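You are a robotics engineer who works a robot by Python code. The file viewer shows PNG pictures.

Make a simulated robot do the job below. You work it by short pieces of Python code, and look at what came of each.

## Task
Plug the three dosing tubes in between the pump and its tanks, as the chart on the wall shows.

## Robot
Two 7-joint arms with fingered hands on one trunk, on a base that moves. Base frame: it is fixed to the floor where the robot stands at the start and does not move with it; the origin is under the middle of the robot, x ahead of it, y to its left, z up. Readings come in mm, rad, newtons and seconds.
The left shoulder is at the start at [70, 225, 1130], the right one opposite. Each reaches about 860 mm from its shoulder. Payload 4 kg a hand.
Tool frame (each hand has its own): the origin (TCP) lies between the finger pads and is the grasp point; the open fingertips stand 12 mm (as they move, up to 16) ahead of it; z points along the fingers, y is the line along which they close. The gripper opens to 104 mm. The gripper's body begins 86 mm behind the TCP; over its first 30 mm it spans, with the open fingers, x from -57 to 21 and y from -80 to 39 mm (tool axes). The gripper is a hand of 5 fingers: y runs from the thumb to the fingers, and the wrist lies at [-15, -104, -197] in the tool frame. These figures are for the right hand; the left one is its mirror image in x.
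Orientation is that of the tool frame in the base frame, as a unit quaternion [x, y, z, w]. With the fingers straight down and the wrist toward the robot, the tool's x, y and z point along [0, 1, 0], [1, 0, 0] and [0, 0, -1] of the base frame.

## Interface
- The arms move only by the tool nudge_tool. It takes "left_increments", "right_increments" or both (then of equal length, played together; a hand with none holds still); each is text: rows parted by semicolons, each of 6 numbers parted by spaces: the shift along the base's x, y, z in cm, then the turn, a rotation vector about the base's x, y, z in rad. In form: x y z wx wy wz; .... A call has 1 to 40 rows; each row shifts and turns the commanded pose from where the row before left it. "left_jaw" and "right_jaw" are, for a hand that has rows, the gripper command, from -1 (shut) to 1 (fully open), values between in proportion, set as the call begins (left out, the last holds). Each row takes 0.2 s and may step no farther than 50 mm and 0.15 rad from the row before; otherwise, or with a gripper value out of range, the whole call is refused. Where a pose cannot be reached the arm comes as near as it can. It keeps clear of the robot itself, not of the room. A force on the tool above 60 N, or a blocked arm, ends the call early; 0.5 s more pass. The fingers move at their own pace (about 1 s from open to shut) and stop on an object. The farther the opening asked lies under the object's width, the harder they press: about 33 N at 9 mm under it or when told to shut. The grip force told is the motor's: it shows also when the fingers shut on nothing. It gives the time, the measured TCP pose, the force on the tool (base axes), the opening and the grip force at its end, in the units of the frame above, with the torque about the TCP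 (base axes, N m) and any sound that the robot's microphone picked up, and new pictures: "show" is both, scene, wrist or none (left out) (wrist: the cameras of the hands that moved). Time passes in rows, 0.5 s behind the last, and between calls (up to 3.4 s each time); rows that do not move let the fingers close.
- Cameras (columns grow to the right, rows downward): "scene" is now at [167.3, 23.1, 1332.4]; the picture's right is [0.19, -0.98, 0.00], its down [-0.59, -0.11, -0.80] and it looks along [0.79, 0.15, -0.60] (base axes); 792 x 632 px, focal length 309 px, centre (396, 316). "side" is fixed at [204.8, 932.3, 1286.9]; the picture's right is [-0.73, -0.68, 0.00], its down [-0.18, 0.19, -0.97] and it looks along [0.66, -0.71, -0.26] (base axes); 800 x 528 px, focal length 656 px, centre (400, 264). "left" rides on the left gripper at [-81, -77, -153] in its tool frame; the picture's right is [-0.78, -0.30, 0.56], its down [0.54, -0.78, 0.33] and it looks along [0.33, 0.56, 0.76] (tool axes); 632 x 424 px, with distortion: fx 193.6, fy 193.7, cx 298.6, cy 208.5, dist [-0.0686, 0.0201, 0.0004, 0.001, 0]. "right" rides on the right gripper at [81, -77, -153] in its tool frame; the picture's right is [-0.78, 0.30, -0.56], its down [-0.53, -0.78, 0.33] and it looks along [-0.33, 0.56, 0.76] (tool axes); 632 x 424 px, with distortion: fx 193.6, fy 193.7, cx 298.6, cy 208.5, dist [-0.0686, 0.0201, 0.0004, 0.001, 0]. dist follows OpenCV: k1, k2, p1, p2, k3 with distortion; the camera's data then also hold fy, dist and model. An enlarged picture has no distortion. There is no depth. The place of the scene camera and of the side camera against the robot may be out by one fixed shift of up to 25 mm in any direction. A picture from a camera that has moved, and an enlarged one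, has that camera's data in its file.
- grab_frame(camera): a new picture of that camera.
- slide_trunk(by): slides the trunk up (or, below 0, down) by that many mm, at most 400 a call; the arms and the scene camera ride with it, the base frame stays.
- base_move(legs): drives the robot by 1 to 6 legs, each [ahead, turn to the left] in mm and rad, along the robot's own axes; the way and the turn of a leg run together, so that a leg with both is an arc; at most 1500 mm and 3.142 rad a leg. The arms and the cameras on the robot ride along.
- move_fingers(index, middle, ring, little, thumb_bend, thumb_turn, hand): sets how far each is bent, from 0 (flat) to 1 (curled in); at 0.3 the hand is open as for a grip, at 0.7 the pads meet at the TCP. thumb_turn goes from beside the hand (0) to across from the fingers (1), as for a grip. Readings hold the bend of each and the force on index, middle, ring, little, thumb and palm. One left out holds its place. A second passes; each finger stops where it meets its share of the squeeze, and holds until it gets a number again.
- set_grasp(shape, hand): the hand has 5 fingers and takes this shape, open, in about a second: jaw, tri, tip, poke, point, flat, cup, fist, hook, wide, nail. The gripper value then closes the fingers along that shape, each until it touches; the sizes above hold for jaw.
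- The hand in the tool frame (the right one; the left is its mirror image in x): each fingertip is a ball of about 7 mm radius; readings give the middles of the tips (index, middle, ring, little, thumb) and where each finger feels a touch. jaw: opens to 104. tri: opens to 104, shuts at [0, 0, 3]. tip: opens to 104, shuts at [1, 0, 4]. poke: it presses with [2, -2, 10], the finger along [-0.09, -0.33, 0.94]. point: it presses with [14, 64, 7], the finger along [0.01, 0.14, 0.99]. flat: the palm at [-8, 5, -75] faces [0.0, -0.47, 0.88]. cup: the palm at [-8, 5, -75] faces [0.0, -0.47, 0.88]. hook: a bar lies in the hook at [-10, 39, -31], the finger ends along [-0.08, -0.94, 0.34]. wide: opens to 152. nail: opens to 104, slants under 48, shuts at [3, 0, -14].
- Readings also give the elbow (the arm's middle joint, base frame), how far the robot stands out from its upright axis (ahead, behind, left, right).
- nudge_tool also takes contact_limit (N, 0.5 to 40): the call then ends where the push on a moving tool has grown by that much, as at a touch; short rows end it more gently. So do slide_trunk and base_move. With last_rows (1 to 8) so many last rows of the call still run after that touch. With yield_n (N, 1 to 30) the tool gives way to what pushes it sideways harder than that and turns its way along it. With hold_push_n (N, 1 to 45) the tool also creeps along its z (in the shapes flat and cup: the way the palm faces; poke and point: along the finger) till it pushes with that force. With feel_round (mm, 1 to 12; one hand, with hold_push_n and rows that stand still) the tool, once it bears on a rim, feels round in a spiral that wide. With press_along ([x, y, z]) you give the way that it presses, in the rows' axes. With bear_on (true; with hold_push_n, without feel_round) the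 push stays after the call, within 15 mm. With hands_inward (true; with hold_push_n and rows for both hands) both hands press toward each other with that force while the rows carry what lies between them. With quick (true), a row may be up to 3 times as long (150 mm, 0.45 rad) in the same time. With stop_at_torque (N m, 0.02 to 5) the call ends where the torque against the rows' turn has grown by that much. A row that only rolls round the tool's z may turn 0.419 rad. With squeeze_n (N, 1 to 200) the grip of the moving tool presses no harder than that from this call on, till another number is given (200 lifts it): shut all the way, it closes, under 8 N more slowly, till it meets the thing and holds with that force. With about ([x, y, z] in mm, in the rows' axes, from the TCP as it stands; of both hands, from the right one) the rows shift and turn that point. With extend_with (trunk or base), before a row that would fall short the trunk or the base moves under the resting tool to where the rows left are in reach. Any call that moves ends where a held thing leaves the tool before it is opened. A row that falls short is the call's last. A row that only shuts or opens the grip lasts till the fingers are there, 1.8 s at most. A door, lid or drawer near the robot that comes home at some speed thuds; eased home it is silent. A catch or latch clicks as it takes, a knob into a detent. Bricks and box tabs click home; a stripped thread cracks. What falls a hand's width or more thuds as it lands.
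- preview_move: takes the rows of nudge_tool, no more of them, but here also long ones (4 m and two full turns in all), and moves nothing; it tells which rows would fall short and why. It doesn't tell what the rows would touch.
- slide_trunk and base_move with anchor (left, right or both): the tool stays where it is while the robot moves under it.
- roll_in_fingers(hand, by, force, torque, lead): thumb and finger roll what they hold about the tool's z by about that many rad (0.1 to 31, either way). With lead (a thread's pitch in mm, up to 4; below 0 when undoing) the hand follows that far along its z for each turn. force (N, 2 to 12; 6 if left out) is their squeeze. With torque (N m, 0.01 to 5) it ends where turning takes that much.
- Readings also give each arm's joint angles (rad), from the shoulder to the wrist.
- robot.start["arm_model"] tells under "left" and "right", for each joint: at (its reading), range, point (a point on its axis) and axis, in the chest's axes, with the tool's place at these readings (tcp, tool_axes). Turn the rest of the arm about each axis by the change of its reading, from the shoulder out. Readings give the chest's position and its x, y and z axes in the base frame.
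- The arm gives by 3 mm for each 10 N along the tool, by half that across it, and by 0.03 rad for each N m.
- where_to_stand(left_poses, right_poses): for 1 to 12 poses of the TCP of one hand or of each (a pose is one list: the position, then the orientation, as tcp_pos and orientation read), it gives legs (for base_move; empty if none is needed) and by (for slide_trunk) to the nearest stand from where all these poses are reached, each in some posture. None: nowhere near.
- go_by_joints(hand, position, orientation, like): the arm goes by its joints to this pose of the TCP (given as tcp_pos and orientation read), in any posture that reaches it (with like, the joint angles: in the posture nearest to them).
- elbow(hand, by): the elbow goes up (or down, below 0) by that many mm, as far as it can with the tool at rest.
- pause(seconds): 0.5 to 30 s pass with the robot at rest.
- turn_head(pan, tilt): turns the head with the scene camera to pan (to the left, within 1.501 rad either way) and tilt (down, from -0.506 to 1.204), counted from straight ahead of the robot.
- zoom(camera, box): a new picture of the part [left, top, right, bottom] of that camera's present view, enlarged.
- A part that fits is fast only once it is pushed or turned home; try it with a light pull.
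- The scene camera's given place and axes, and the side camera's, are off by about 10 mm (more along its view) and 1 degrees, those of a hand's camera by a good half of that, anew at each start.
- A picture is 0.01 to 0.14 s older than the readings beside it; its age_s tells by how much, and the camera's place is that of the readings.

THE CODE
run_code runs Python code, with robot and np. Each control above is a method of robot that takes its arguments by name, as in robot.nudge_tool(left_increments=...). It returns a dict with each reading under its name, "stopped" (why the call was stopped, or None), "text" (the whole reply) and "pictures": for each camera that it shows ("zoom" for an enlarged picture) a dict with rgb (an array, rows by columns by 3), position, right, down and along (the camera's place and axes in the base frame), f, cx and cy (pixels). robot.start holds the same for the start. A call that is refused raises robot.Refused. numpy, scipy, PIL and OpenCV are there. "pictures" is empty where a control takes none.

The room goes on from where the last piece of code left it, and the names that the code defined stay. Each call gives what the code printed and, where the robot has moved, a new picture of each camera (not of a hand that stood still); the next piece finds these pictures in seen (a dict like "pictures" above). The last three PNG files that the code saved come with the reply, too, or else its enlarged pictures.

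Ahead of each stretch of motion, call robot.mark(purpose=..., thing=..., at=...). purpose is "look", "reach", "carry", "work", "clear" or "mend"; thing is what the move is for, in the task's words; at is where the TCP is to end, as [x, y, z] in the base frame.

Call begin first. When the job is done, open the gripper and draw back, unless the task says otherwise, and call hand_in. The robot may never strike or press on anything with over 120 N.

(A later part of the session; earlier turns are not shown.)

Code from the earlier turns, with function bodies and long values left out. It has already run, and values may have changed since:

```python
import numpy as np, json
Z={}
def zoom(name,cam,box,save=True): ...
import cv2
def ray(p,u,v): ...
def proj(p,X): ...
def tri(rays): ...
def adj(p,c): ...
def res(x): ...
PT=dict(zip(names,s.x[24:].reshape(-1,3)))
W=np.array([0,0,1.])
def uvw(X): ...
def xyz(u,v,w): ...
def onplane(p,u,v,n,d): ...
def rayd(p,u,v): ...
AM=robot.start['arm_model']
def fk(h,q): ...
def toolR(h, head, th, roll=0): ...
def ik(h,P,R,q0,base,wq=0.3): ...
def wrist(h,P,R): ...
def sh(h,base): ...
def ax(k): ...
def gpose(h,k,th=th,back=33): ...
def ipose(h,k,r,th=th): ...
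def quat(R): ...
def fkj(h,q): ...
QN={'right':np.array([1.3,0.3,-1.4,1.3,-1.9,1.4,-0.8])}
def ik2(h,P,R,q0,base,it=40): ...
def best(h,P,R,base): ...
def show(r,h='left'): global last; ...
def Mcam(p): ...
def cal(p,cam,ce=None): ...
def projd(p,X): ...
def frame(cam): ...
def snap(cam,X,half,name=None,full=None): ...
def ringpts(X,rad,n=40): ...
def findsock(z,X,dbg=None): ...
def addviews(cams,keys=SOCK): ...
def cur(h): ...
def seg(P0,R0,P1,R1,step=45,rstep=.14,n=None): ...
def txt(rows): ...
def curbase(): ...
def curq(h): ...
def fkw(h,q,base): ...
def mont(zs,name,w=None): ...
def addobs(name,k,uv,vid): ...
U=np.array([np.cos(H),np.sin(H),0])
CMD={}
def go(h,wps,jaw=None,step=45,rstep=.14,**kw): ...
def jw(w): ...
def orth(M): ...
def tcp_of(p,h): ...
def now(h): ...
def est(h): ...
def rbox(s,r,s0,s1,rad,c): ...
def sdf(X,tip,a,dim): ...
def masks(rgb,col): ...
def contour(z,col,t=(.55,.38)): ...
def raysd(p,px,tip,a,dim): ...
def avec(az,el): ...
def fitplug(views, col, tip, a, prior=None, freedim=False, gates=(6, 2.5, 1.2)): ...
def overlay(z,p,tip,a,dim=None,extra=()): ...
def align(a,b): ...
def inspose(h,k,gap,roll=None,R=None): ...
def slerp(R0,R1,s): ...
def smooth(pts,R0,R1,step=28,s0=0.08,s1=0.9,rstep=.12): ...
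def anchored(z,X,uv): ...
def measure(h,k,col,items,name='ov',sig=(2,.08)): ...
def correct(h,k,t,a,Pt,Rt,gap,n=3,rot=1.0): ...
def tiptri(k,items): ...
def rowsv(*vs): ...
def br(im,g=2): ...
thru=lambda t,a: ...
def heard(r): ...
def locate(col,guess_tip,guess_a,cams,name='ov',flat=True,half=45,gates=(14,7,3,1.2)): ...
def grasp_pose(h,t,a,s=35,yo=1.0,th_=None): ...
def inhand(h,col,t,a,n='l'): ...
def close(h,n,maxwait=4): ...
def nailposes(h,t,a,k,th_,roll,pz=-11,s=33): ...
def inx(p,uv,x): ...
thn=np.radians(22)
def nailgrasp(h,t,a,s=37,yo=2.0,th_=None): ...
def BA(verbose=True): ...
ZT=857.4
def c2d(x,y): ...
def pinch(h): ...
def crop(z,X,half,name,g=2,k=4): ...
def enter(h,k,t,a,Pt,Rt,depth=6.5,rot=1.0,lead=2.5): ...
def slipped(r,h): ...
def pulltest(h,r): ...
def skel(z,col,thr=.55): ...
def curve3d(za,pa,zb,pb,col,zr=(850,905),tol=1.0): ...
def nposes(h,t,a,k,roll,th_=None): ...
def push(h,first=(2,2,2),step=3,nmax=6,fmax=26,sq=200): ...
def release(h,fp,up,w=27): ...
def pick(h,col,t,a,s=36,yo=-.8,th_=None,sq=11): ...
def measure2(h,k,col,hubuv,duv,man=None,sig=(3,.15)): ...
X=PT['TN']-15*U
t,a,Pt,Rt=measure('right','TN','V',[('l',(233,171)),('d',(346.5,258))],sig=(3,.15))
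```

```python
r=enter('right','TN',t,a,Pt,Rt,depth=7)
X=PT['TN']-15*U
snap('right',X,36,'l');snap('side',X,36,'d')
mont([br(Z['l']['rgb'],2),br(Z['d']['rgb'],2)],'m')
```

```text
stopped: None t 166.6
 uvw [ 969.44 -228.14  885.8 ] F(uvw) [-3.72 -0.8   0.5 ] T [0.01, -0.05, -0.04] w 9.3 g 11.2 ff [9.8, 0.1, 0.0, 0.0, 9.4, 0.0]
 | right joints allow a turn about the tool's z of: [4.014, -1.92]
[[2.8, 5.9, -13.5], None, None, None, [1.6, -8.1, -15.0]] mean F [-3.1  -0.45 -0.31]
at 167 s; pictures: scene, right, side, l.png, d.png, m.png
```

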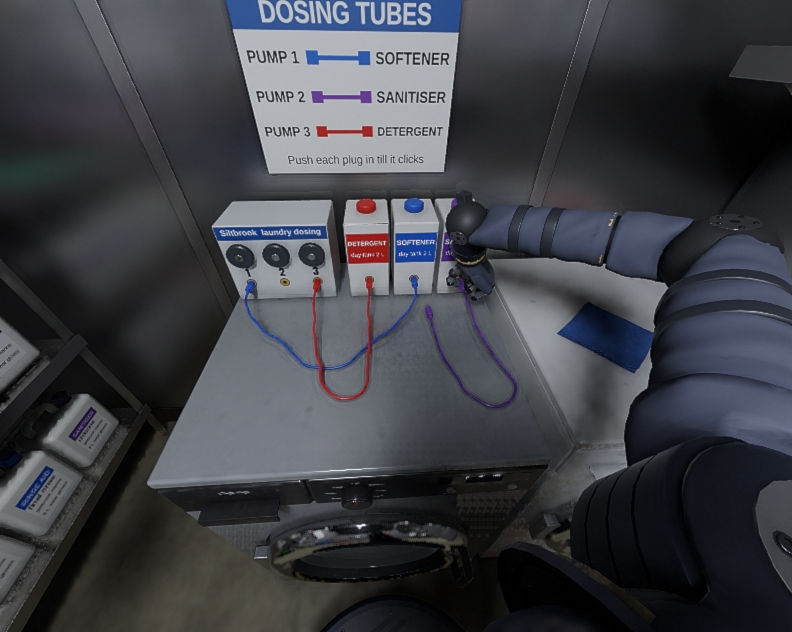

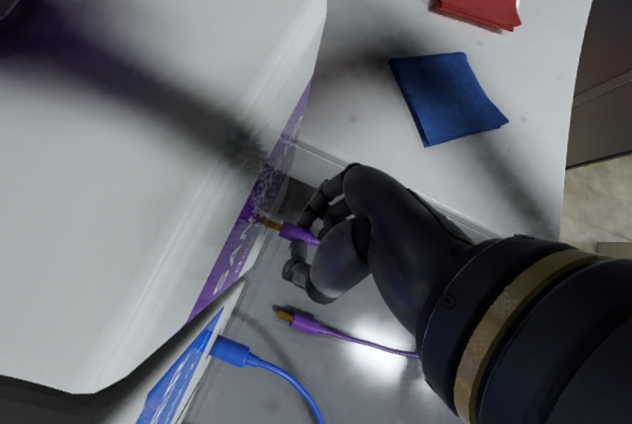

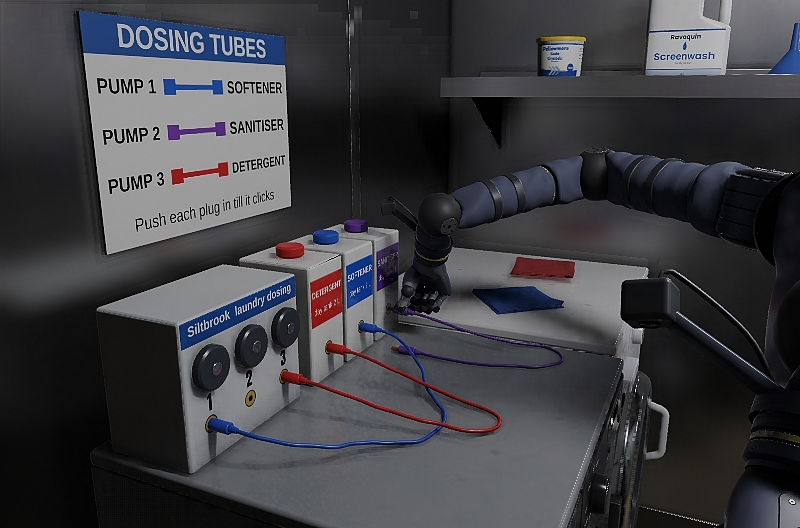

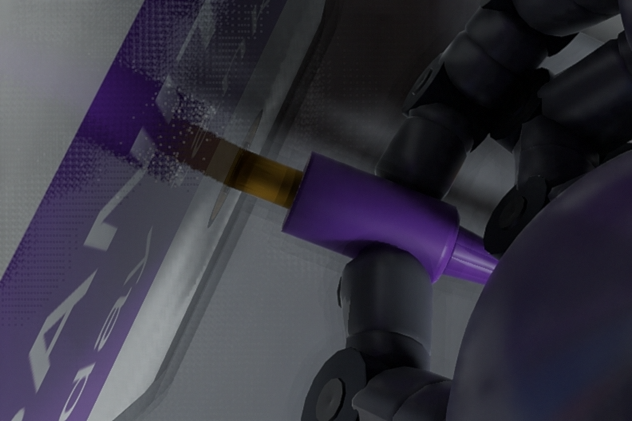

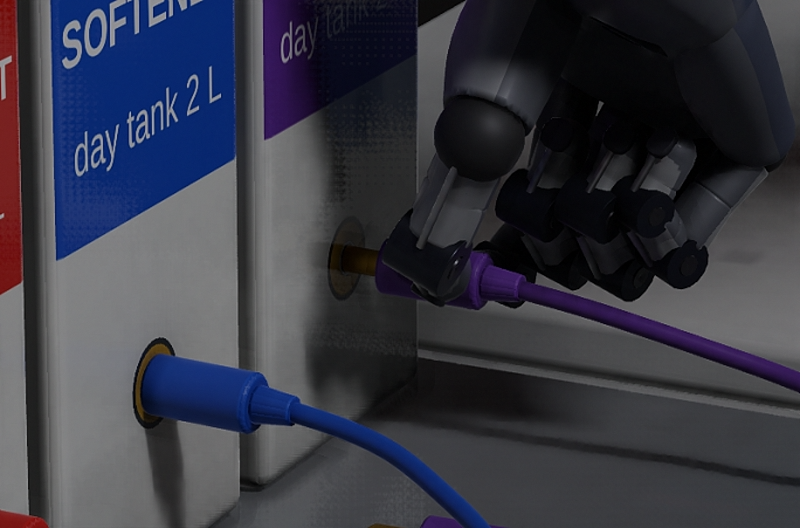

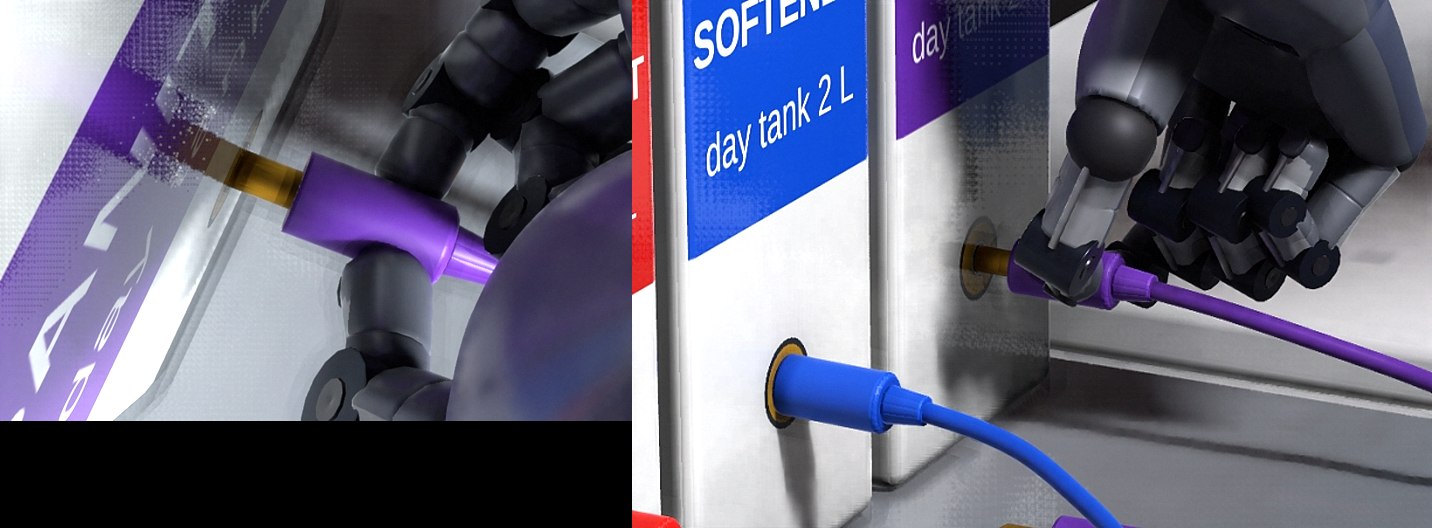

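```python
r=push('right',first=(1.5,1.5,2,2,2),sq=26)
print('heard',heard(r))
if heard(r):
    r,fp=pulltest('right',r)
snap('right',X,36,'l');snap('side',X,36,'d')
mont([br(Z['l']['rgb'],2),br(Z['d']['rgb'],2)],'m')
```

```text
stopped: None t 168.0
 uvw [ 974.95 -229.6   884.8 ] F(uvw) [-10.22   0.24  -0.8 ] T [0.06, -0.11, -0.09] w 8.1 g 26.4 ff [23.9, 0.1, 0.1, 0.0, 24.6, 0.0]
 | right joints allow a turn about the tool's z of: [4.014, -1.92]
[[3.2, 5.3, -14.3], None, None, None, [1.2, -7.7, -16.2]]
stopped: None t 168.7
 uvw [ 975.44 -228.08  886.4 ] F(uvw) [-15.34   0.    -1.5 ] T [0.06, -0.15, -0.14] w 8.0 g 25.8 ff [23.8, 0.0, 0.0, 0.0, 24.3, 0.1]
 | right joints allow a turn about the tool's z of: [4.014, -1.92]
[[3.4, 5.7, -13.6], None, None, None, [0.2, -8.1, -15.6]]
stopped: None t 169.4
 uvw [ 977.12 -227.78  886.3 ] F(uvw) [-18.18  -0.03  -0.8 ] T [0.06, -0.22, -0.2] w 8.2 g 26.0 ff [24.4, 0.1, 0.1, 0.1, 25.4, 0.1]
 | right joints allow a turn about the tool's z of: [4.014, -1.92]
[[3.4, 5.5, -14.2], None, None, None, [0.2, -8.4, -16.1]]
stopped: None t 170.3
 uvw [ 980.59 -227.42  885.2 ] F(uvw) [-21.22   0.32   0.1 ] T [0.06, -0.27, -0.21] w 8.2 g 25.7 ff [24.9, 0.1, 0.0, 0.0, 26.4, 0.0]
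 | right joints allow a turn about the tool's z of: [4.014, -1.92]
[[2.9, 7.3, -13.1], None, None, None, [-1.0, -8.8, -16.2]]
stopped: None t 171.0
 uvw [ 982.39 -227.37  886.4 ] F(uvw) [-22.63   1.82  -0.5 ] T [0.09, -0.24, -0.22] w 8.4 g 26.3 ff [24.8, 0.0, 0.1, 0.1, 28.0, 0.0]
 | right joints allow a turn about the tool's z of: [4.014, -1.92]
[[2.8, 6.4, -14.0], None, None, None, [-0.4, -7.2, -16.0]]
stopped: None t 171.9
 uvw [ 986.12 -226.58  886.4 ] F(uvw) [-21.86   0.31   0.8 ] T [0.04, -0.23, -0.19] w 8.3 g 25.8 ff [25.3, 0.1, 0.0, 0.1, 26.9, 0.0]
 | right joints allow a turn about the tool's z of: [4.014, -1.92]
 | heard: snap
[[4.3, 6.5, -13.7], None, None, None, [0.3, -7.9, -15.7]]
heard ['heard: snap']
stopped: None t 172.9
 uvw [ 983.75 -227.08  886.5 ] F(uvw) [ 5.84  1.17 -0.2 ] T [-0.07, 0.08, -0.04] w 7.4 g 25.7 ff [23.6, 0.0, 0.0, 0.0, 24.4, 0.0]
 | right joints allow a turn about the tool's z of: [4.014, -1.92]
pull [5.21 0.88 0.87]
at 173 s; pictures: scene, right, side, l.png, d.png, m.png
```

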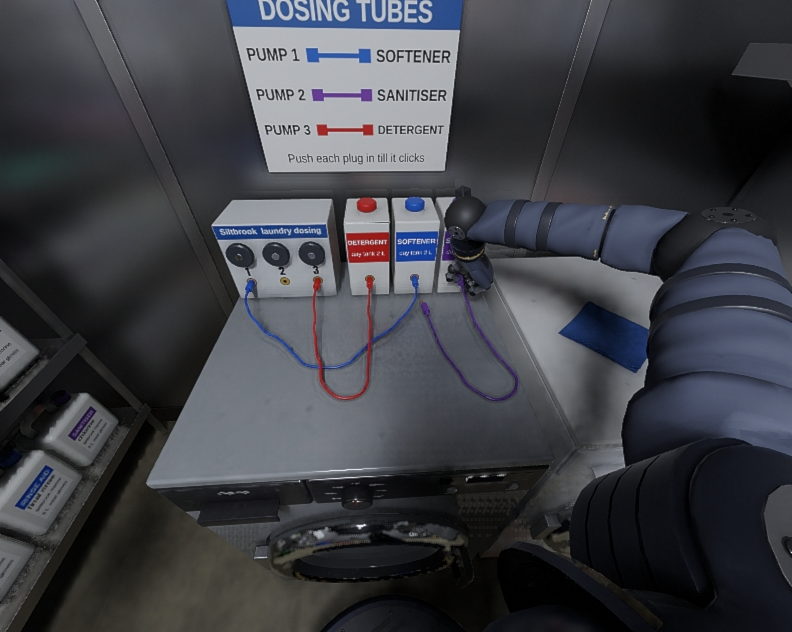

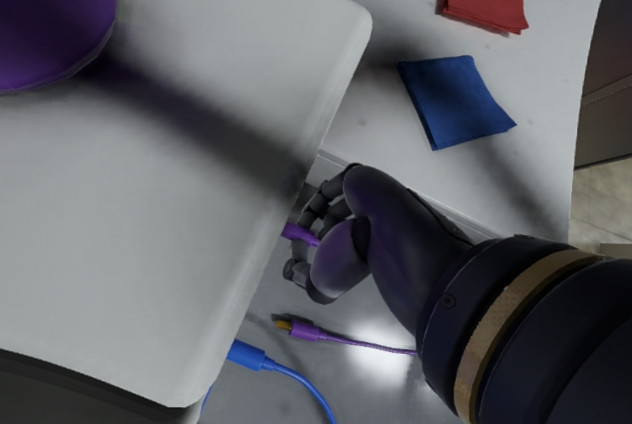

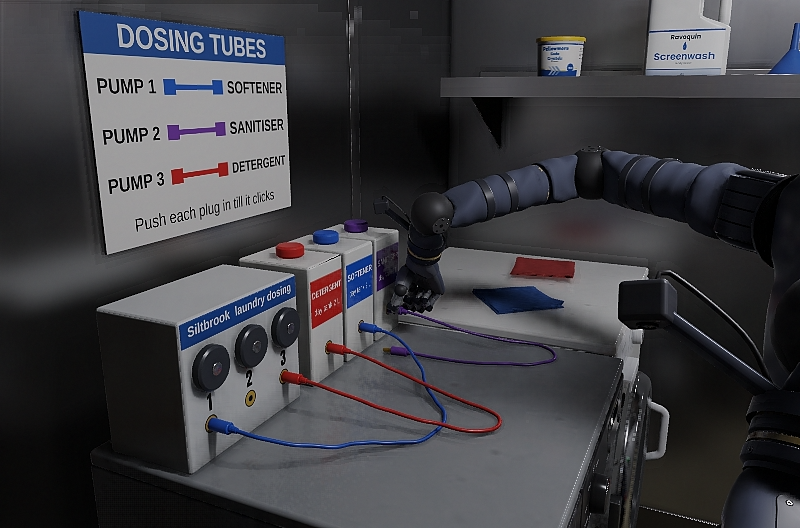

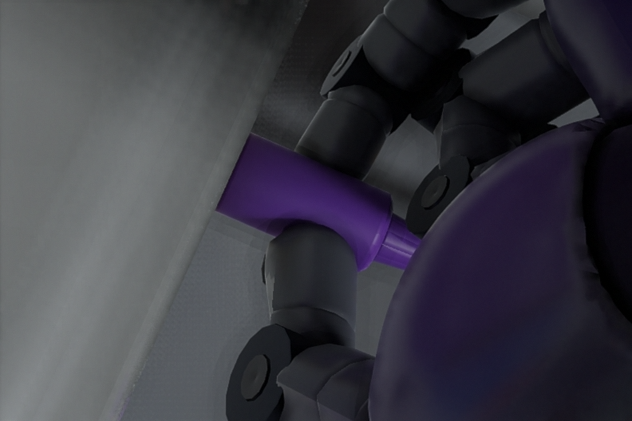

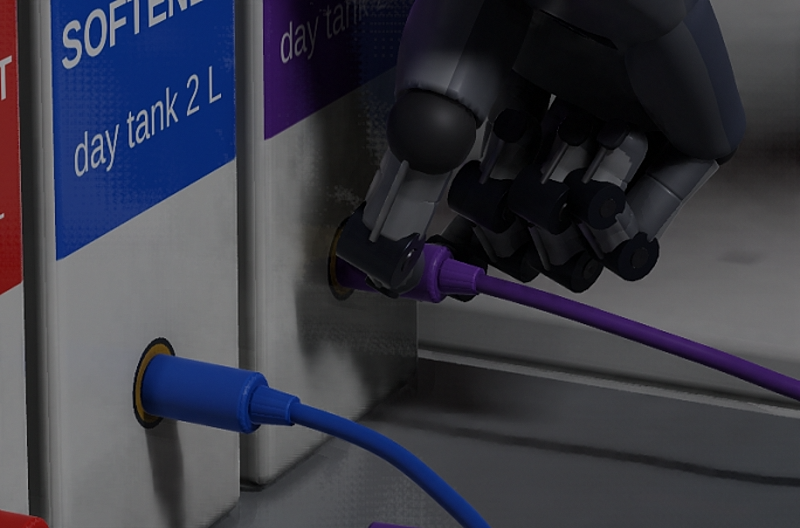

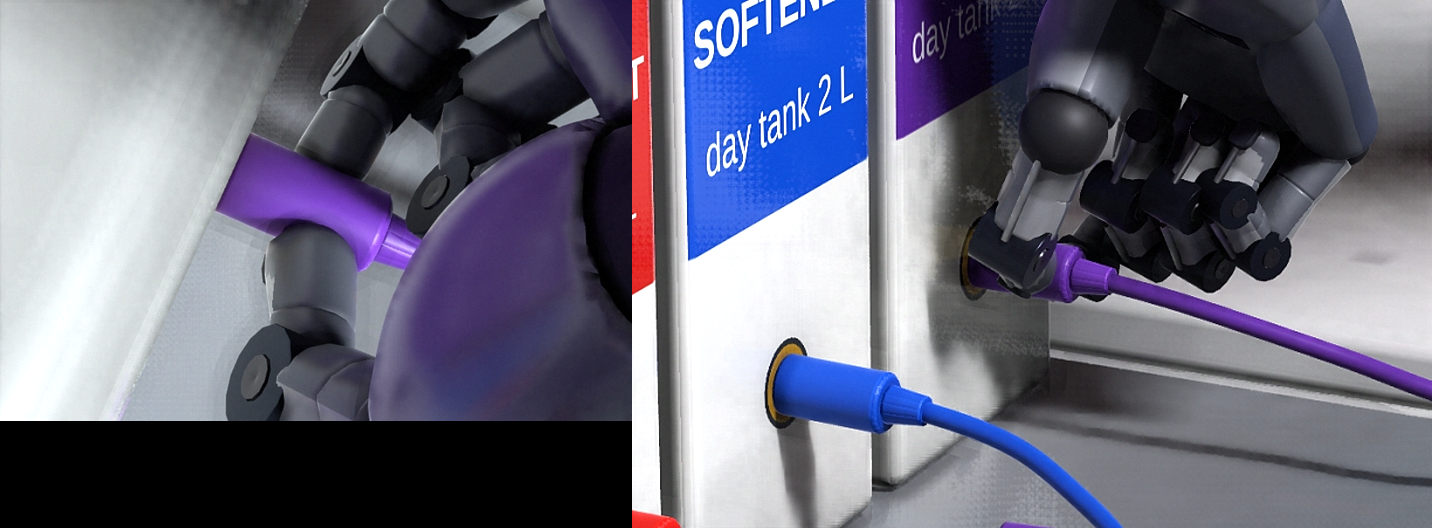

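```python
ps=cal(frame('side'),'side')
gt=onplane(ps,384,350.5,np.array([0,0,1.]),ZT);gb=onplane(ps,408,352,np.array([0,0,1.]),ZT)
ga=(gt-gb)/np.linalg.norm(gt-gb);print(uvw(gt),uvw(gb))
pr_=cal(frame('right'),'right')
tV,aV=locate('V',gt,ga,['side','scene','right'])
```

```text
[ 961.3  -139.26  857.4 ] [ 921.11 -150.35  857.4 ]
[104, 62, 123] tip [ 964.46 -142.18  857.8 ] heading rel U 6.5899224924870055 pitch 0.7878524960888965
at 173 s; pictures: none, as the robot has not moved
```

View ov.png

```text
The path ov.png is not an absolute path, it should start with `/`. Maybe you meant /ov.png?
```

```python
tV,aV=locate('V',tV,aV,['side','scene','right'],half=70,name='ov2',gates=(4,2,1.2))
z=snap('scene',xyz(880,-110,857),170,'sc')
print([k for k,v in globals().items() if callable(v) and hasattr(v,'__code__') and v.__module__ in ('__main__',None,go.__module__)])
print(r['right_fingertips'], r['right_joints'] if 'right_joints' in r else list(r.keys()))
mont([br(Z['sc']['rgb'],1.4)],'m')
```

```text
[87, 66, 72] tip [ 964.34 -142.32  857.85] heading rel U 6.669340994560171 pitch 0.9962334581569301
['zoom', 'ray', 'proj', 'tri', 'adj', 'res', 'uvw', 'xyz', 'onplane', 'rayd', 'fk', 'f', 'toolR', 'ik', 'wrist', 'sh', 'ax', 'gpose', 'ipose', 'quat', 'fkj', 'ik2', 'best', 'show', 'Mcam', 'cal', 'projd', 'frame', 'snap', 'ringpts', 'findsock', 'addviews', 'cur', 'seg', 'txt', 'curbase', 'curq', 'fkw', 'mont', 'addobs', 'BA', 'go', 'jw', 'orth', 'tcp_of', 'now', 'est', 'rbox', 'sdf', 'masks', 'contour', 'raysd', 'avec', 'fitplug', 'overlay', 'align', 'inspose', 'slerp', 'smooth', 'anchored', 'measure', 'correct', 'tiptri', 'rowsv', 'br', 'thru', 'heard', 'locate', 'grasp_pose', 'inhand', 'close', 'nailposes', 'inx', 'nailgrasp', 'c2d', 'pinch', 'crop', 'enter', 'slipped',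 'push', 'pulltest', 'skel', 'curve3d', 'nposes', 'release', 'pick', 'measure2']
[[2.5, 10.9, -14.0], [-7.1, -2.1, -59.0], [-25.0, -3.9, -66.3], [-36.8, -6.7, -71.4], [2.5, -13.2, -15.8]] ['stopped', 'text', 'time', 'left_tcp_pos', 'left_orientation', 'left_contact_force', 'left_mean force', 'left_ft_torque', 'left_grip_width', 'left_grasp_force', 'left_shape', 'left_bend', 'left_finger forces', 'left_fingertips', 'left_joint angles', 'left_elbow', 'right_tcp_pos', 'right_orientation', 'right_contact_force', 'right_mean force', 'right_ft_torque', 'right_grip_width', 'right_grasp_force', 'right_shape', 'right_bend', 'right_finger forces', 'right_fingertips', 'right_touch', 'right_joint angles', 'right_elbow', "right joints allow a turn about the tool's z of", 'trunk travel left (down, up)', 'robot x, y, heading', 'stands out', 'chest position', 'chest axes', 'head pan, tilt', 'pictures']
at 173 s; pictures: sc.png, m.png
```

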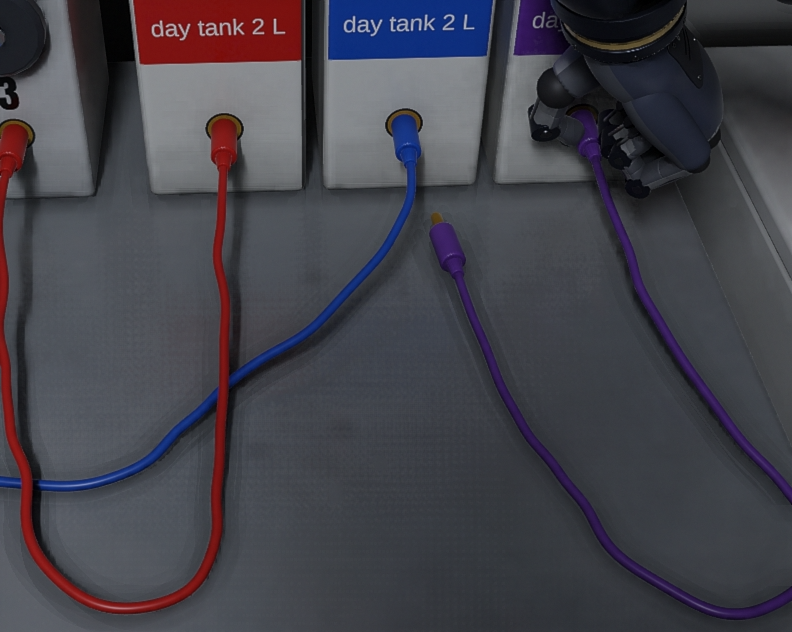

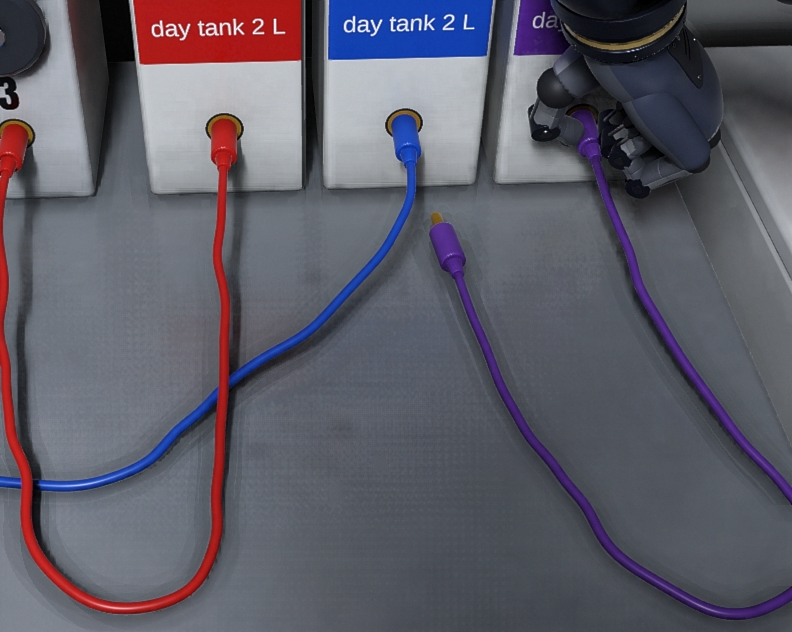

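```python
snap('side',xyz(900,-110,870),90,'sd');snap('right',xyz(920,-120,870),90,'rt')
mont([br(Z['sd']['rgb'],1.6),br(Z['rt']['rgb'],1.6)],'m')
```

```text
at 173 s; pictures: sd.png, rt.png, m.png
```

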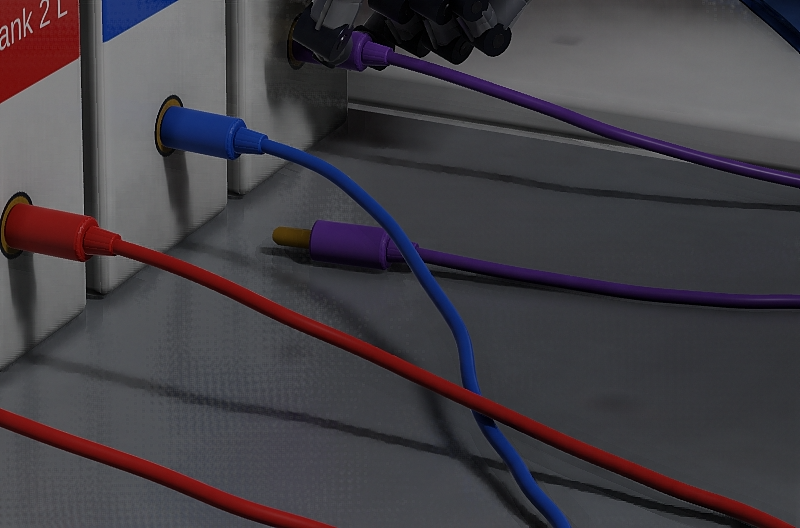

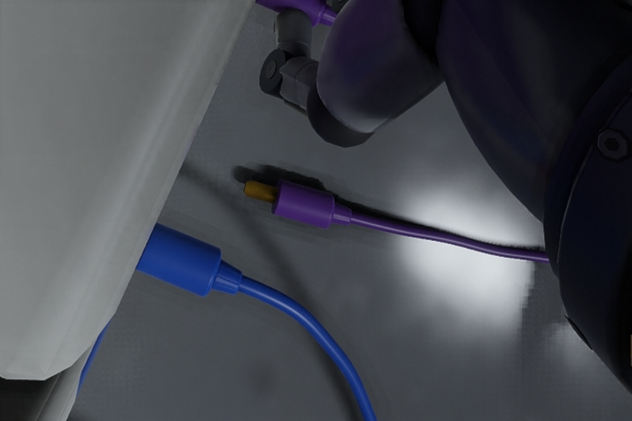

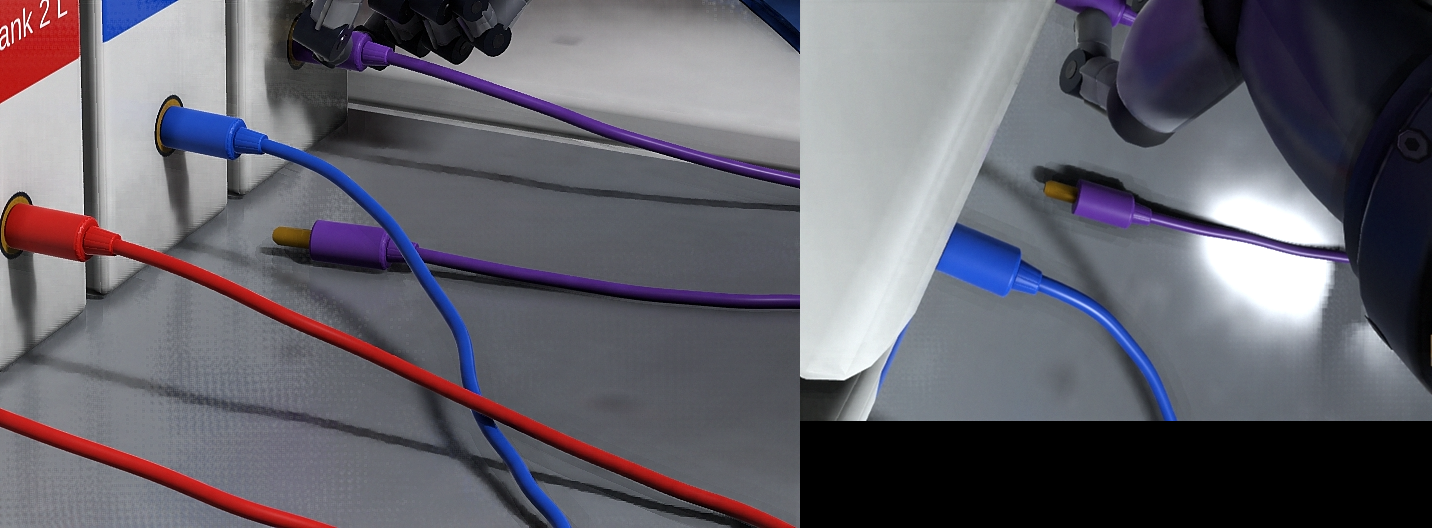

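```python
C=curve3d(Z['sd'],cal(Z['sd'],'side'),Z['sc'],cal(Z['sc'],'scene'),'B')
Cu=np.array([uvw(x) for x in C]);Cu=Cu[np.argsort(-Cu[:,0])];print(Cu[::2].round(1))
Pg,Rg=nailgrasp('right',tV,aV,s=35.5,yo=-.8)
print('in tool');print(np.array([Rg.T@(xyz(*x)-Pg) for x in Cu[::2] if x[0]>840]).round(1))
print('R cols uvw',[uvw(Rg[:,i]) for i in range(3)])
```

```text
[[ 985.3 -125.1  900. ]
 [ 981.4 -124.6  900. ]
 [ 975.5 -125.5  899.5]
 [ 963.6 -125.7  899. ]
 [ 961.6 -125.5  899. ]
 [ 955.9 -125.2  898.5]
 [ 954.  -230.5  898.5]
 [ 952.9 -124.7  898. ]
 [ 948.8 -231.   897.5]
 [ 946.2 -230.8  897.5]
 [ 944.5 -230.7  897. ]
 [ 942.4 -124.   896.5]
 [ 941.6 -123.3  896.5]
 [ 938.1 -123.2  896. ]
 [ 937.2 -122.9  895.5]
 [ 936.1 -122.3  895.5]
 [ 934.4 -231.4  895. ]
 [ 933.4 -150.1  856.5]
 [ 932.2 -231.1  895. ]
 [ 931.4 -121.3  894. ]
 [ 929.8 -231.3  894.5]
 [ 927.9 -119.7  894. ]
 [ 927.1 -231.6  894. ]
 [ 925.4 -231.5  893.5]
 [ 923.5 -110.3  874. ]
 [ 923.4 -140.6  875. ]
 [ 921.1 -233.1  892. ]
 [ 918.6 -107.9  875. ]
 [ 916.4 -113.9  890.5]
 [ 915.  -106.8  876. ]
 [ 912.9 -112.1  889.5]
 [ 909.6 -104.2  877.5]
 [ 907.9 -234.8  889. ]
 [ 905.9 -107.6  887.5]
 [ 902.5 -235.7  887.5]
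 [ 900.2 -235.9  887. ]
 [ 897.8 -236.1  886.5]
 [ 893.  -236.4  885.5]
 [ 891.5  -95.7  883. ]
 [ 884.7 -236.9  883. ]
 [ 880.7 -237.   882. ]
 [ 879.8  -88.4  884.5]
 [ 878.4 -237.2  881.5]
 [ 876.  -237.3  881. ]
 [ 874.2  -85.5  885.5]
 [ 873.8 -237.8  880. ]
 [ 870.4  -83.6  886.5]
 [ 867.3  -81.4  887.5]
 [ 865.6  -79.9  888. ]
 [ 864.7  -70.5  874.5]
 [ 863.8 -241.3  876. ]
 [ 859.9 -242.5  875. ]
 [ 858.1  -63.5  872.5]
 [ 856.9 -243.   874.5]
 [ 853.3  -57.3  871. ]
 [ 851.6  -54.1  870.5]
 [ 850.5  -52.4  870. ]
 [ 850.1 -156.9  853.5]
 [ 849.3 -157.7  853. ]
 [ 848.3 -157.1  853. ]
 [ 847.7 -244.9  872.5]
 [ 846.9  -45.5  869. ]
 [ 845.4  -68.9  892.5]
 [ 844.3  -40.4  867.5]
 [ 843.5  -67.6  893. ]
 [ 842.3 -157.9  853. ]
 [ 838.9 -248.2  870. ]
 [ 837.9 -248.9  869.5]
 [ 836.6 -248.4  869.5]
 [ 833.5 -159.4  852.5]
 [ 829.2 -160.7  852. ]
 [ 826.8 -252.1  867. ]
 [ 822.5 -161.8  852. ]
 [ 820.6 -162.7  852. ]
 [ 819.5  -10.4  860.5]
 [ 815.6 -164.1  852. ]
 [ 812.    -2.6  859.5]
 [ 811.2  -43.7  904. ]
 [ 810.5 -259.9  862.5]
 [ 808.8 -259.6  862.5]
 [ 807.7 -165.8  852. ]
 [ 805.7    4.7  858.5]
 [ 803.8    5.5  857. ]
 [ 801.4 -166.4  852.5]
 [ 799.6 -167.6  852. ]
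 [ 797.1 -168.8  852. ]
 [ 794.3   13.9  856. ]
 [ 792.4   15.5  855.5]
 [ 790.4 -172.8  850.5]
 [ 785.7 -175.3  850. ]
 [ 783.4 -176.   850.5]
 [ 781.2 -175.8  851. ]]
in tool
[[  72.6  -15.5  -32.7]
 [  69.1  -16.4  -34.2]
 [  63.3  -16.3  -36. ]
 [  52.2  -17.4  -39.9]
 [  50.3  -17.8  -40.7]
 [  44.9  -18.8  -42.3]
 [  31.9   85.6  -47.6]
 [  42.   -19.6  -42.9]
 [  26.6   85.4  -48.6]
 [  24.3   85.   -49.6]
 [  22.5   84.6  -49.7]
 [  31.9  -21.5  -45.4]
 [  31.2  -22.3  -45.7]
 [  27.8  -22.9  -46.5]
 [  26.8  -23.3  -46.4]
 [  25.9  -24.   -46.8]
 [  12.4   84.2  -51.7]
 [   5.8    3.3  -12.8]
 [  10.4   83.7  -52.5]
 [  21.   -25.5  -47.1]
 [   8.    83.6  -52.9]
 [  18.   -27.6  -48.3]
 [   5.2   83.6  -53.5]
 [   3.5   83.2  -53.7]
 [   7.5  -37.3  -31. ]
 [   4.5   -7.3  -33.3]
 [  -1.2   84.3  -53.9]
 [   3.6  -40.3  -33.7]
 [   6.7  -34.6  -49.1]
 [   0.8  -41.8  -35.9]
 [   3.3  -36.8  -49.4]
 [  -3.3  -45.   -39.1]
 [ -14.7   84.5  -56.1]
 [  -3.4  -42.1  -49.9]
 [ -20.3   84.8  -56.8]
 [ -22.7   84.7  -57.2]
 [ -25.    84.6  -57.6]
 [ -29.8   84.4  -58.5]
 [ -17.   -55.5  -50.6]
 [ -38.5   83.9  -59.3]
 [ -42.5   83.5  -59.8]
 [ -26.5  -64.2  -56. ]
 [ -44.9   83.4  -60.3]
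 [ -47.3   83.3  -60.7]
 [ -31.   -67.7  -58.9]
 [ -49.8   83.5  -60.6]
 [ -33.8  -70.1  -61.2]
 [ -36.1  -72.6  -63.1]
 [ -37.3  -74.3  -64.2]
 [ -42.2  -83.7  -51.6]
 [ -60.8   85.8  -60.7]
 [ -64.9   86.6  -61.3]
 [ -48.3  -91.4  -51.9]
 [ -67.9   86.7  -62. ]
 [ -52.6  -98.2  -52. ]
 [ -54.  -101.5  -52.1]
 [ -55.  -103.3  -51.9]
 [ -72.8    0.5  -41.3]
 [ -73.8    1.1  -41.2]
 [ -74.6    0.4  -41.5]
 [ -77.4   87.6  -63.7]
 [ -58.  -110.6  -52.1]
 [ -53.   -87.5  -75.4]
 [ -60.4 -116.   -51.4]
 [ -54.5  -89.1  -76.5]
 [ -80.3    0.5  -43.8]]
R cols uvw [array([0.92, 0.11, 0.37]), array([ 0.12, -0.99,  0.  ]), array([ 0.37,  0.04, -0.93])]
at 173 s; pictures: none, as the robot has not moved
```

```python
Pt,Rt=now('right')
snap('side',Pt+Rt@[0,-20,-50],60,'h1');snap('scene',Pt+Rt@[0,-20,-50],60,'h2');snap('right',Pt+Rt@[0,-30,-35],45,'h3')
ims=[]
for n in ('h1','h2','h3'):
    z=Z[n];p=cal(z,z['cam']);im=br(z['rgb'],2.5).copy()
    for y in (0,-20,-40,-60):
        for zz in (-15,-35,-55,-75):
            c=proj(p,Pt+Rt@[2,y,zz]).astype(int);cv2.circle(im,tuple(int(x) for x in c),2,(255,255,0),-1);cv2.putText(im,f'{y},{zz}',(int(c[0])+3,int(c[1])),0,.35,(0,255,0),1)
    ims.append(im)
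mont(ims[:2],'m');mont(ims[2:],'m2')
```

```text
at 173 s; pictures: h3.png, m.png, m2.png
```

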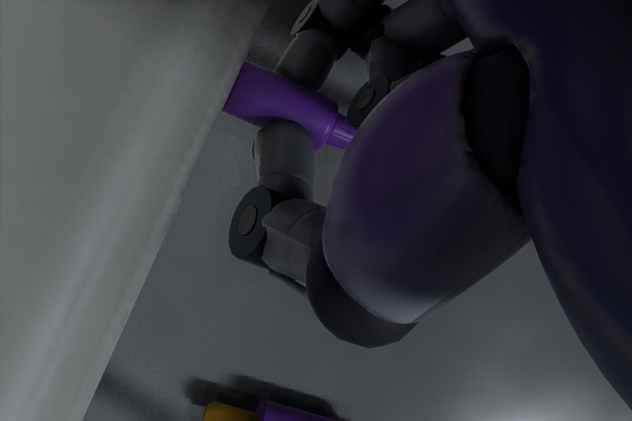

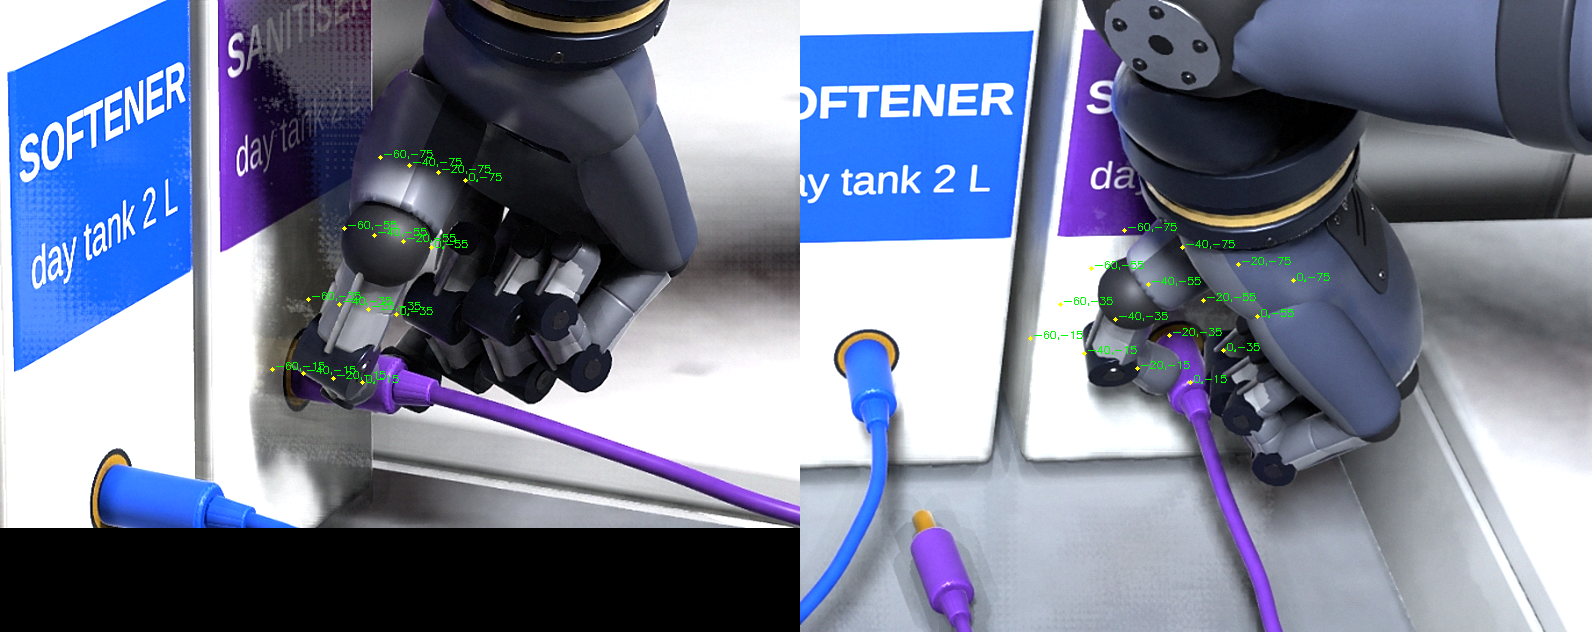

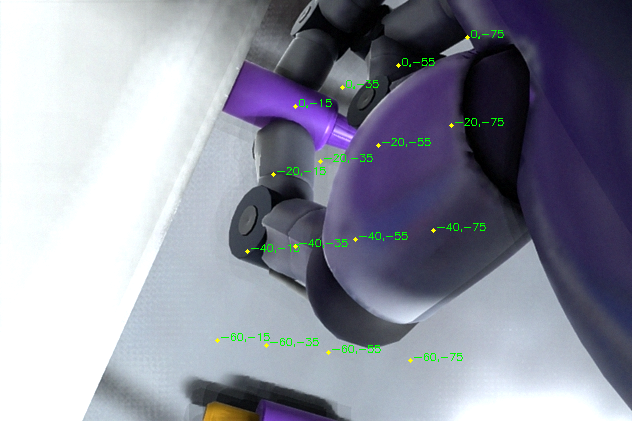

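```python
P0,R0=est('right');up=R0@[np.sin(thn),0,-np.cos(thn)]
aVf=aV.copy();aVf[2]=0;aVf/=np.linalg.norm(aVf)
Pg,Rg=nailgrasp('right',tV,aVf,s=36,yo=-.8)
Ps=Pg-46*aVf+[0,0,9]
pts=[P0,P0+16*up-14*U,P0+38*up-50*U,xyz(897,-200,918),xyz(888,-160,895),Ps]
wp=smooth(pts,R0,Rg,step=18,s0=.2,s1=.75,rstep=.1)
for P,R in wp:print(uvw(P+R@[2.5,0,-15]).round(0),end=' ')
CMD['right']=(P0,R0)
go('right',wp+[(Pg+[0,0,9],Rg),(Pg,Rg)],preview=True);CMD.clear()
b=curbase();print(b)
for roll in (20,25,28,31,34,37):
    (A,RA),(B,RB)=nposes('right',tV,aVf,'P2',roll)
    q,m,e=ik2('right',B,RB,QN['right'],b);print(roll,round(m,2),q.round(2),uvw(e))
print(np.array(AM['right']['range']).T)
```

```text
[ 975. -234.  906.] [ 969. -237.  913.] [ 961. -240.  920.] [ 952. -244.  926.] [ 939. -246.  933.] [ 924. -241.  937.] [ 911. -230.  938.] [ 900. -215.  936.] [ 893. -198.  932.] [ 888. -182.  926.] [ 886. -168.  918.] [ 885. -159.  907.] [ 884. -155.  895.] [ 884. -153.  885.] [ 883. -153.  875.] [ 883. -153.  866.] 19 rows every row is in reach
right fingertips at the last pose, as now bent (base frame): [[930.0, 134.0, 856.0], [901.0, 134.0, 894.0], [883.0, 128.0, 894.0], [871.0, 124.0, 894.0], [919.0, 154.0, 858.0]]
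[247.3, 43.5, np.float64(0.8025110612901395), 1129.8]
20 -0.15 [ 1.52 -0.09 -1.66  0.28 -1.95  1.54 -0.5 ] [ 681.44   -3.3  1110.57]
25 0.09 [ 1.53  0.05 -1.66  0.53 -1.9   1.52 -0.38] [ 706.24  -41.59 1115.39]
28 0.18 [ 1.53  0.11 -1.65  0.62 -1.88  1.49 -0.33] [ 714.74  -58.18 1116.07]
31 0.26 [ 1.53  0.16 -1.63  0.69 -1.88  1.46 -0.3 ] [ 721.37  -73.13 1115.46]
34 0.32 [ 1.52  0.2  -1.61  0.76 -1.88  1.43 -0.27] [ 726.7   -87.02 1113.73]
37 0.38 [ 1.51  0.24 -1.58  0.82 -1.88  1.4  -0.24] [ 731.   -100.1  1111.03]
[[-1.15 -0.4  -2.57  0.03 -2.86 -2.01 -3.  ]
 [ 2.97  2.57  2.57  2.51  2.86  2.01  3.  ]]
at 173 s; pictures: scene, side
```

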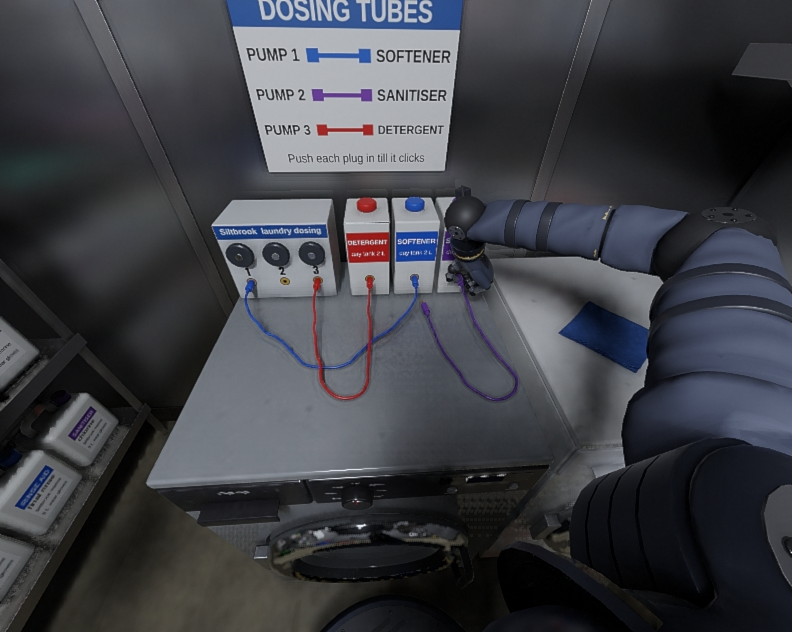

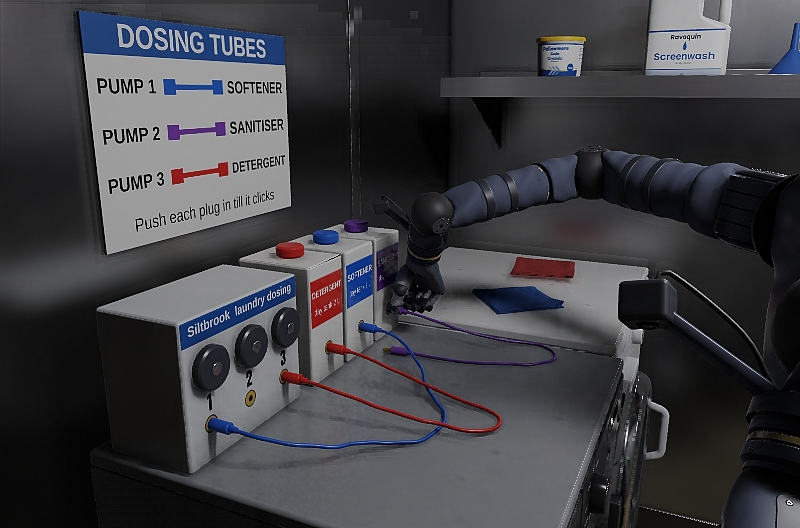

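```python
robot.mark(purpose='clear',thing='purple dosing tube plug in the sanitiser tank',at=[float(x) for x in P0+38*up-50*U])
r=release('right',fp,up)
P0,R0=est('right')
pts=[P0,P0+16*up-14*U,P0+38*up-50*U,xyz(897,-200,918),xyz(888,-160,895),Ps]
wp=smooth(pts,R0,Rg,step=18,s0=.2,s1=.75,rstep=.1)
robot.mark(purpose='reach',thing='free plug of the purple dosing tube',at=[float(x) for x in Pg])
CMD['right']=(P0,R0)
r=go('right',wp);CMD.clear()
t,a=locate('V',tV,aV,['right','side'],gates=(5,3,2,1.2))
```

```text
stopped: None t 174.0
 uvw [ 983.03 -228.    885.9 ] F(uvw) [-0.25 -0.13  0.1 ] T [0.01, -0.02, 0.05] w 28.9 g 0.1 ff [0.0, 0.0, 0.0, 0.0, 0.0, 0.1]
 | right joints allow a turn about the tool's z of: [4.014, -1.92]
stopped: None t 177.6
 uvw [ 884.4  -150.64  850.7 ] F(uvw) [-0.09 -0.6   0.5 ] T [0.0, -0.01, 0.0] w 27.6 g 0.1 ff [0.0, 0.0, 0.0, 0.0, 0.1, 0.0]
 | right joints allow a turn about the tool's z of: [3.491, -1.222]
 err [-1.87  1.62 -0.76] [-0.13  0.27  0.04] tips [2.3, 21.4, -14.0] [1.7, -20.8, -14.3]
[111, 66] tip [ 964.47 -142.23  857.6 ] heading rel U 10.993365113016319 pitch 0.04912203192539475
at 178 s; pictures: scene, right, side, ov.png
```

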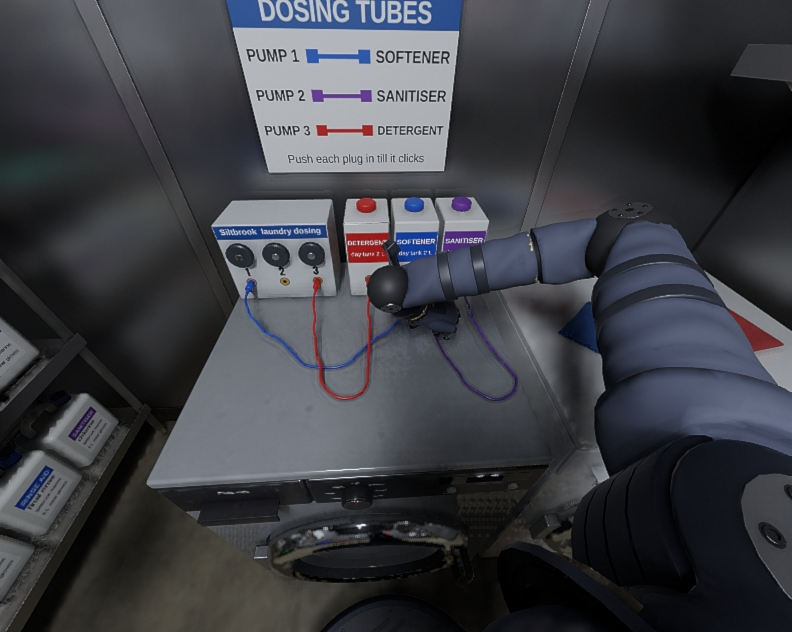

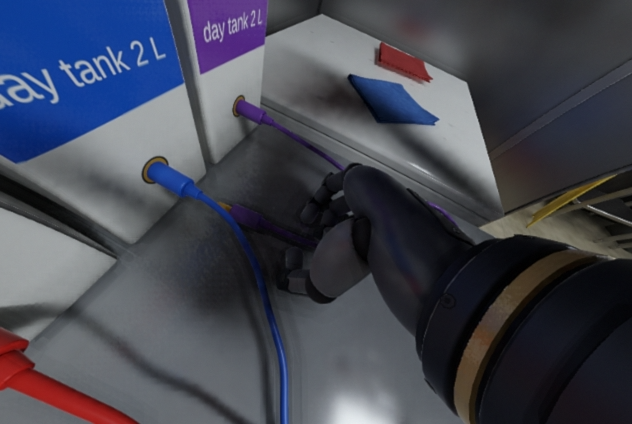

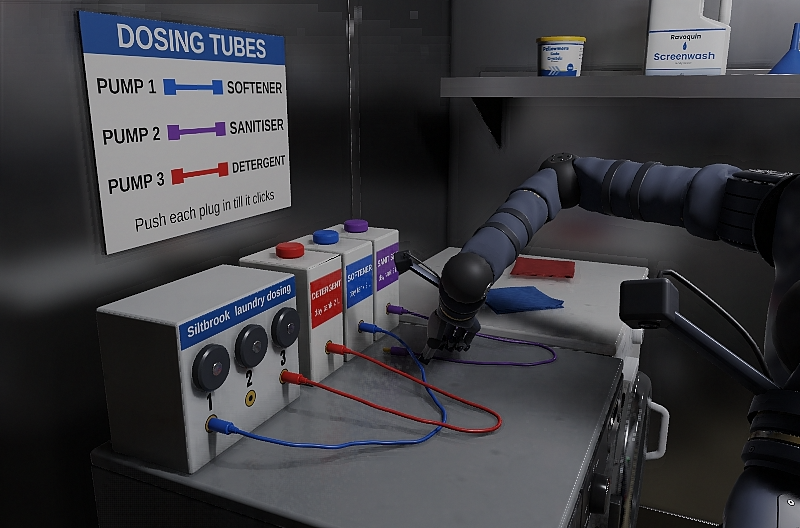

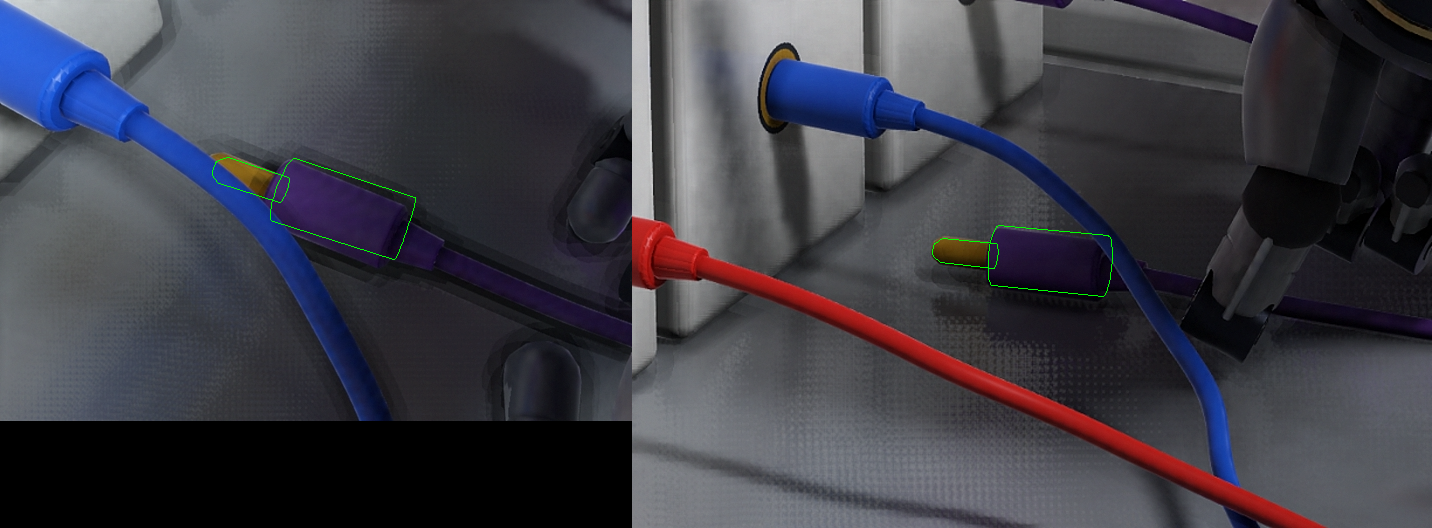

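```python
z=snap('right',tV-35*aV,40,'l');p=cal(z,'right')
mont([br(overlay(z,p,tV,aV),2.2)],'m')
for uv in [(213,160),(290,190),(395,233),(440,254),(540,292)]:
    pass
z0=snap('right',tV-25*aV,45,'l2');p0=cal(z0,'right')
for uv in [(440,254),(395,233),(540,292)]:print(uvw(onplane(p0,*uv,W,ZT)))
print([uvw(tV-s*aV) for s in (43,55,80)])
```

```text
[ 912.41 -149.07  857.4 ]
[ 923.45 -148.51  857.4 ]
[ 888.82 -152.19  857.4 ]
[array([ 921.64, -147.32,  857.1 ]), array([ 909.72, -148.71,  856.9 ]), array([ 884.9 , -151.61,  856.46])]
at 178 s; pictures: l.png, m.png, l2.png
```

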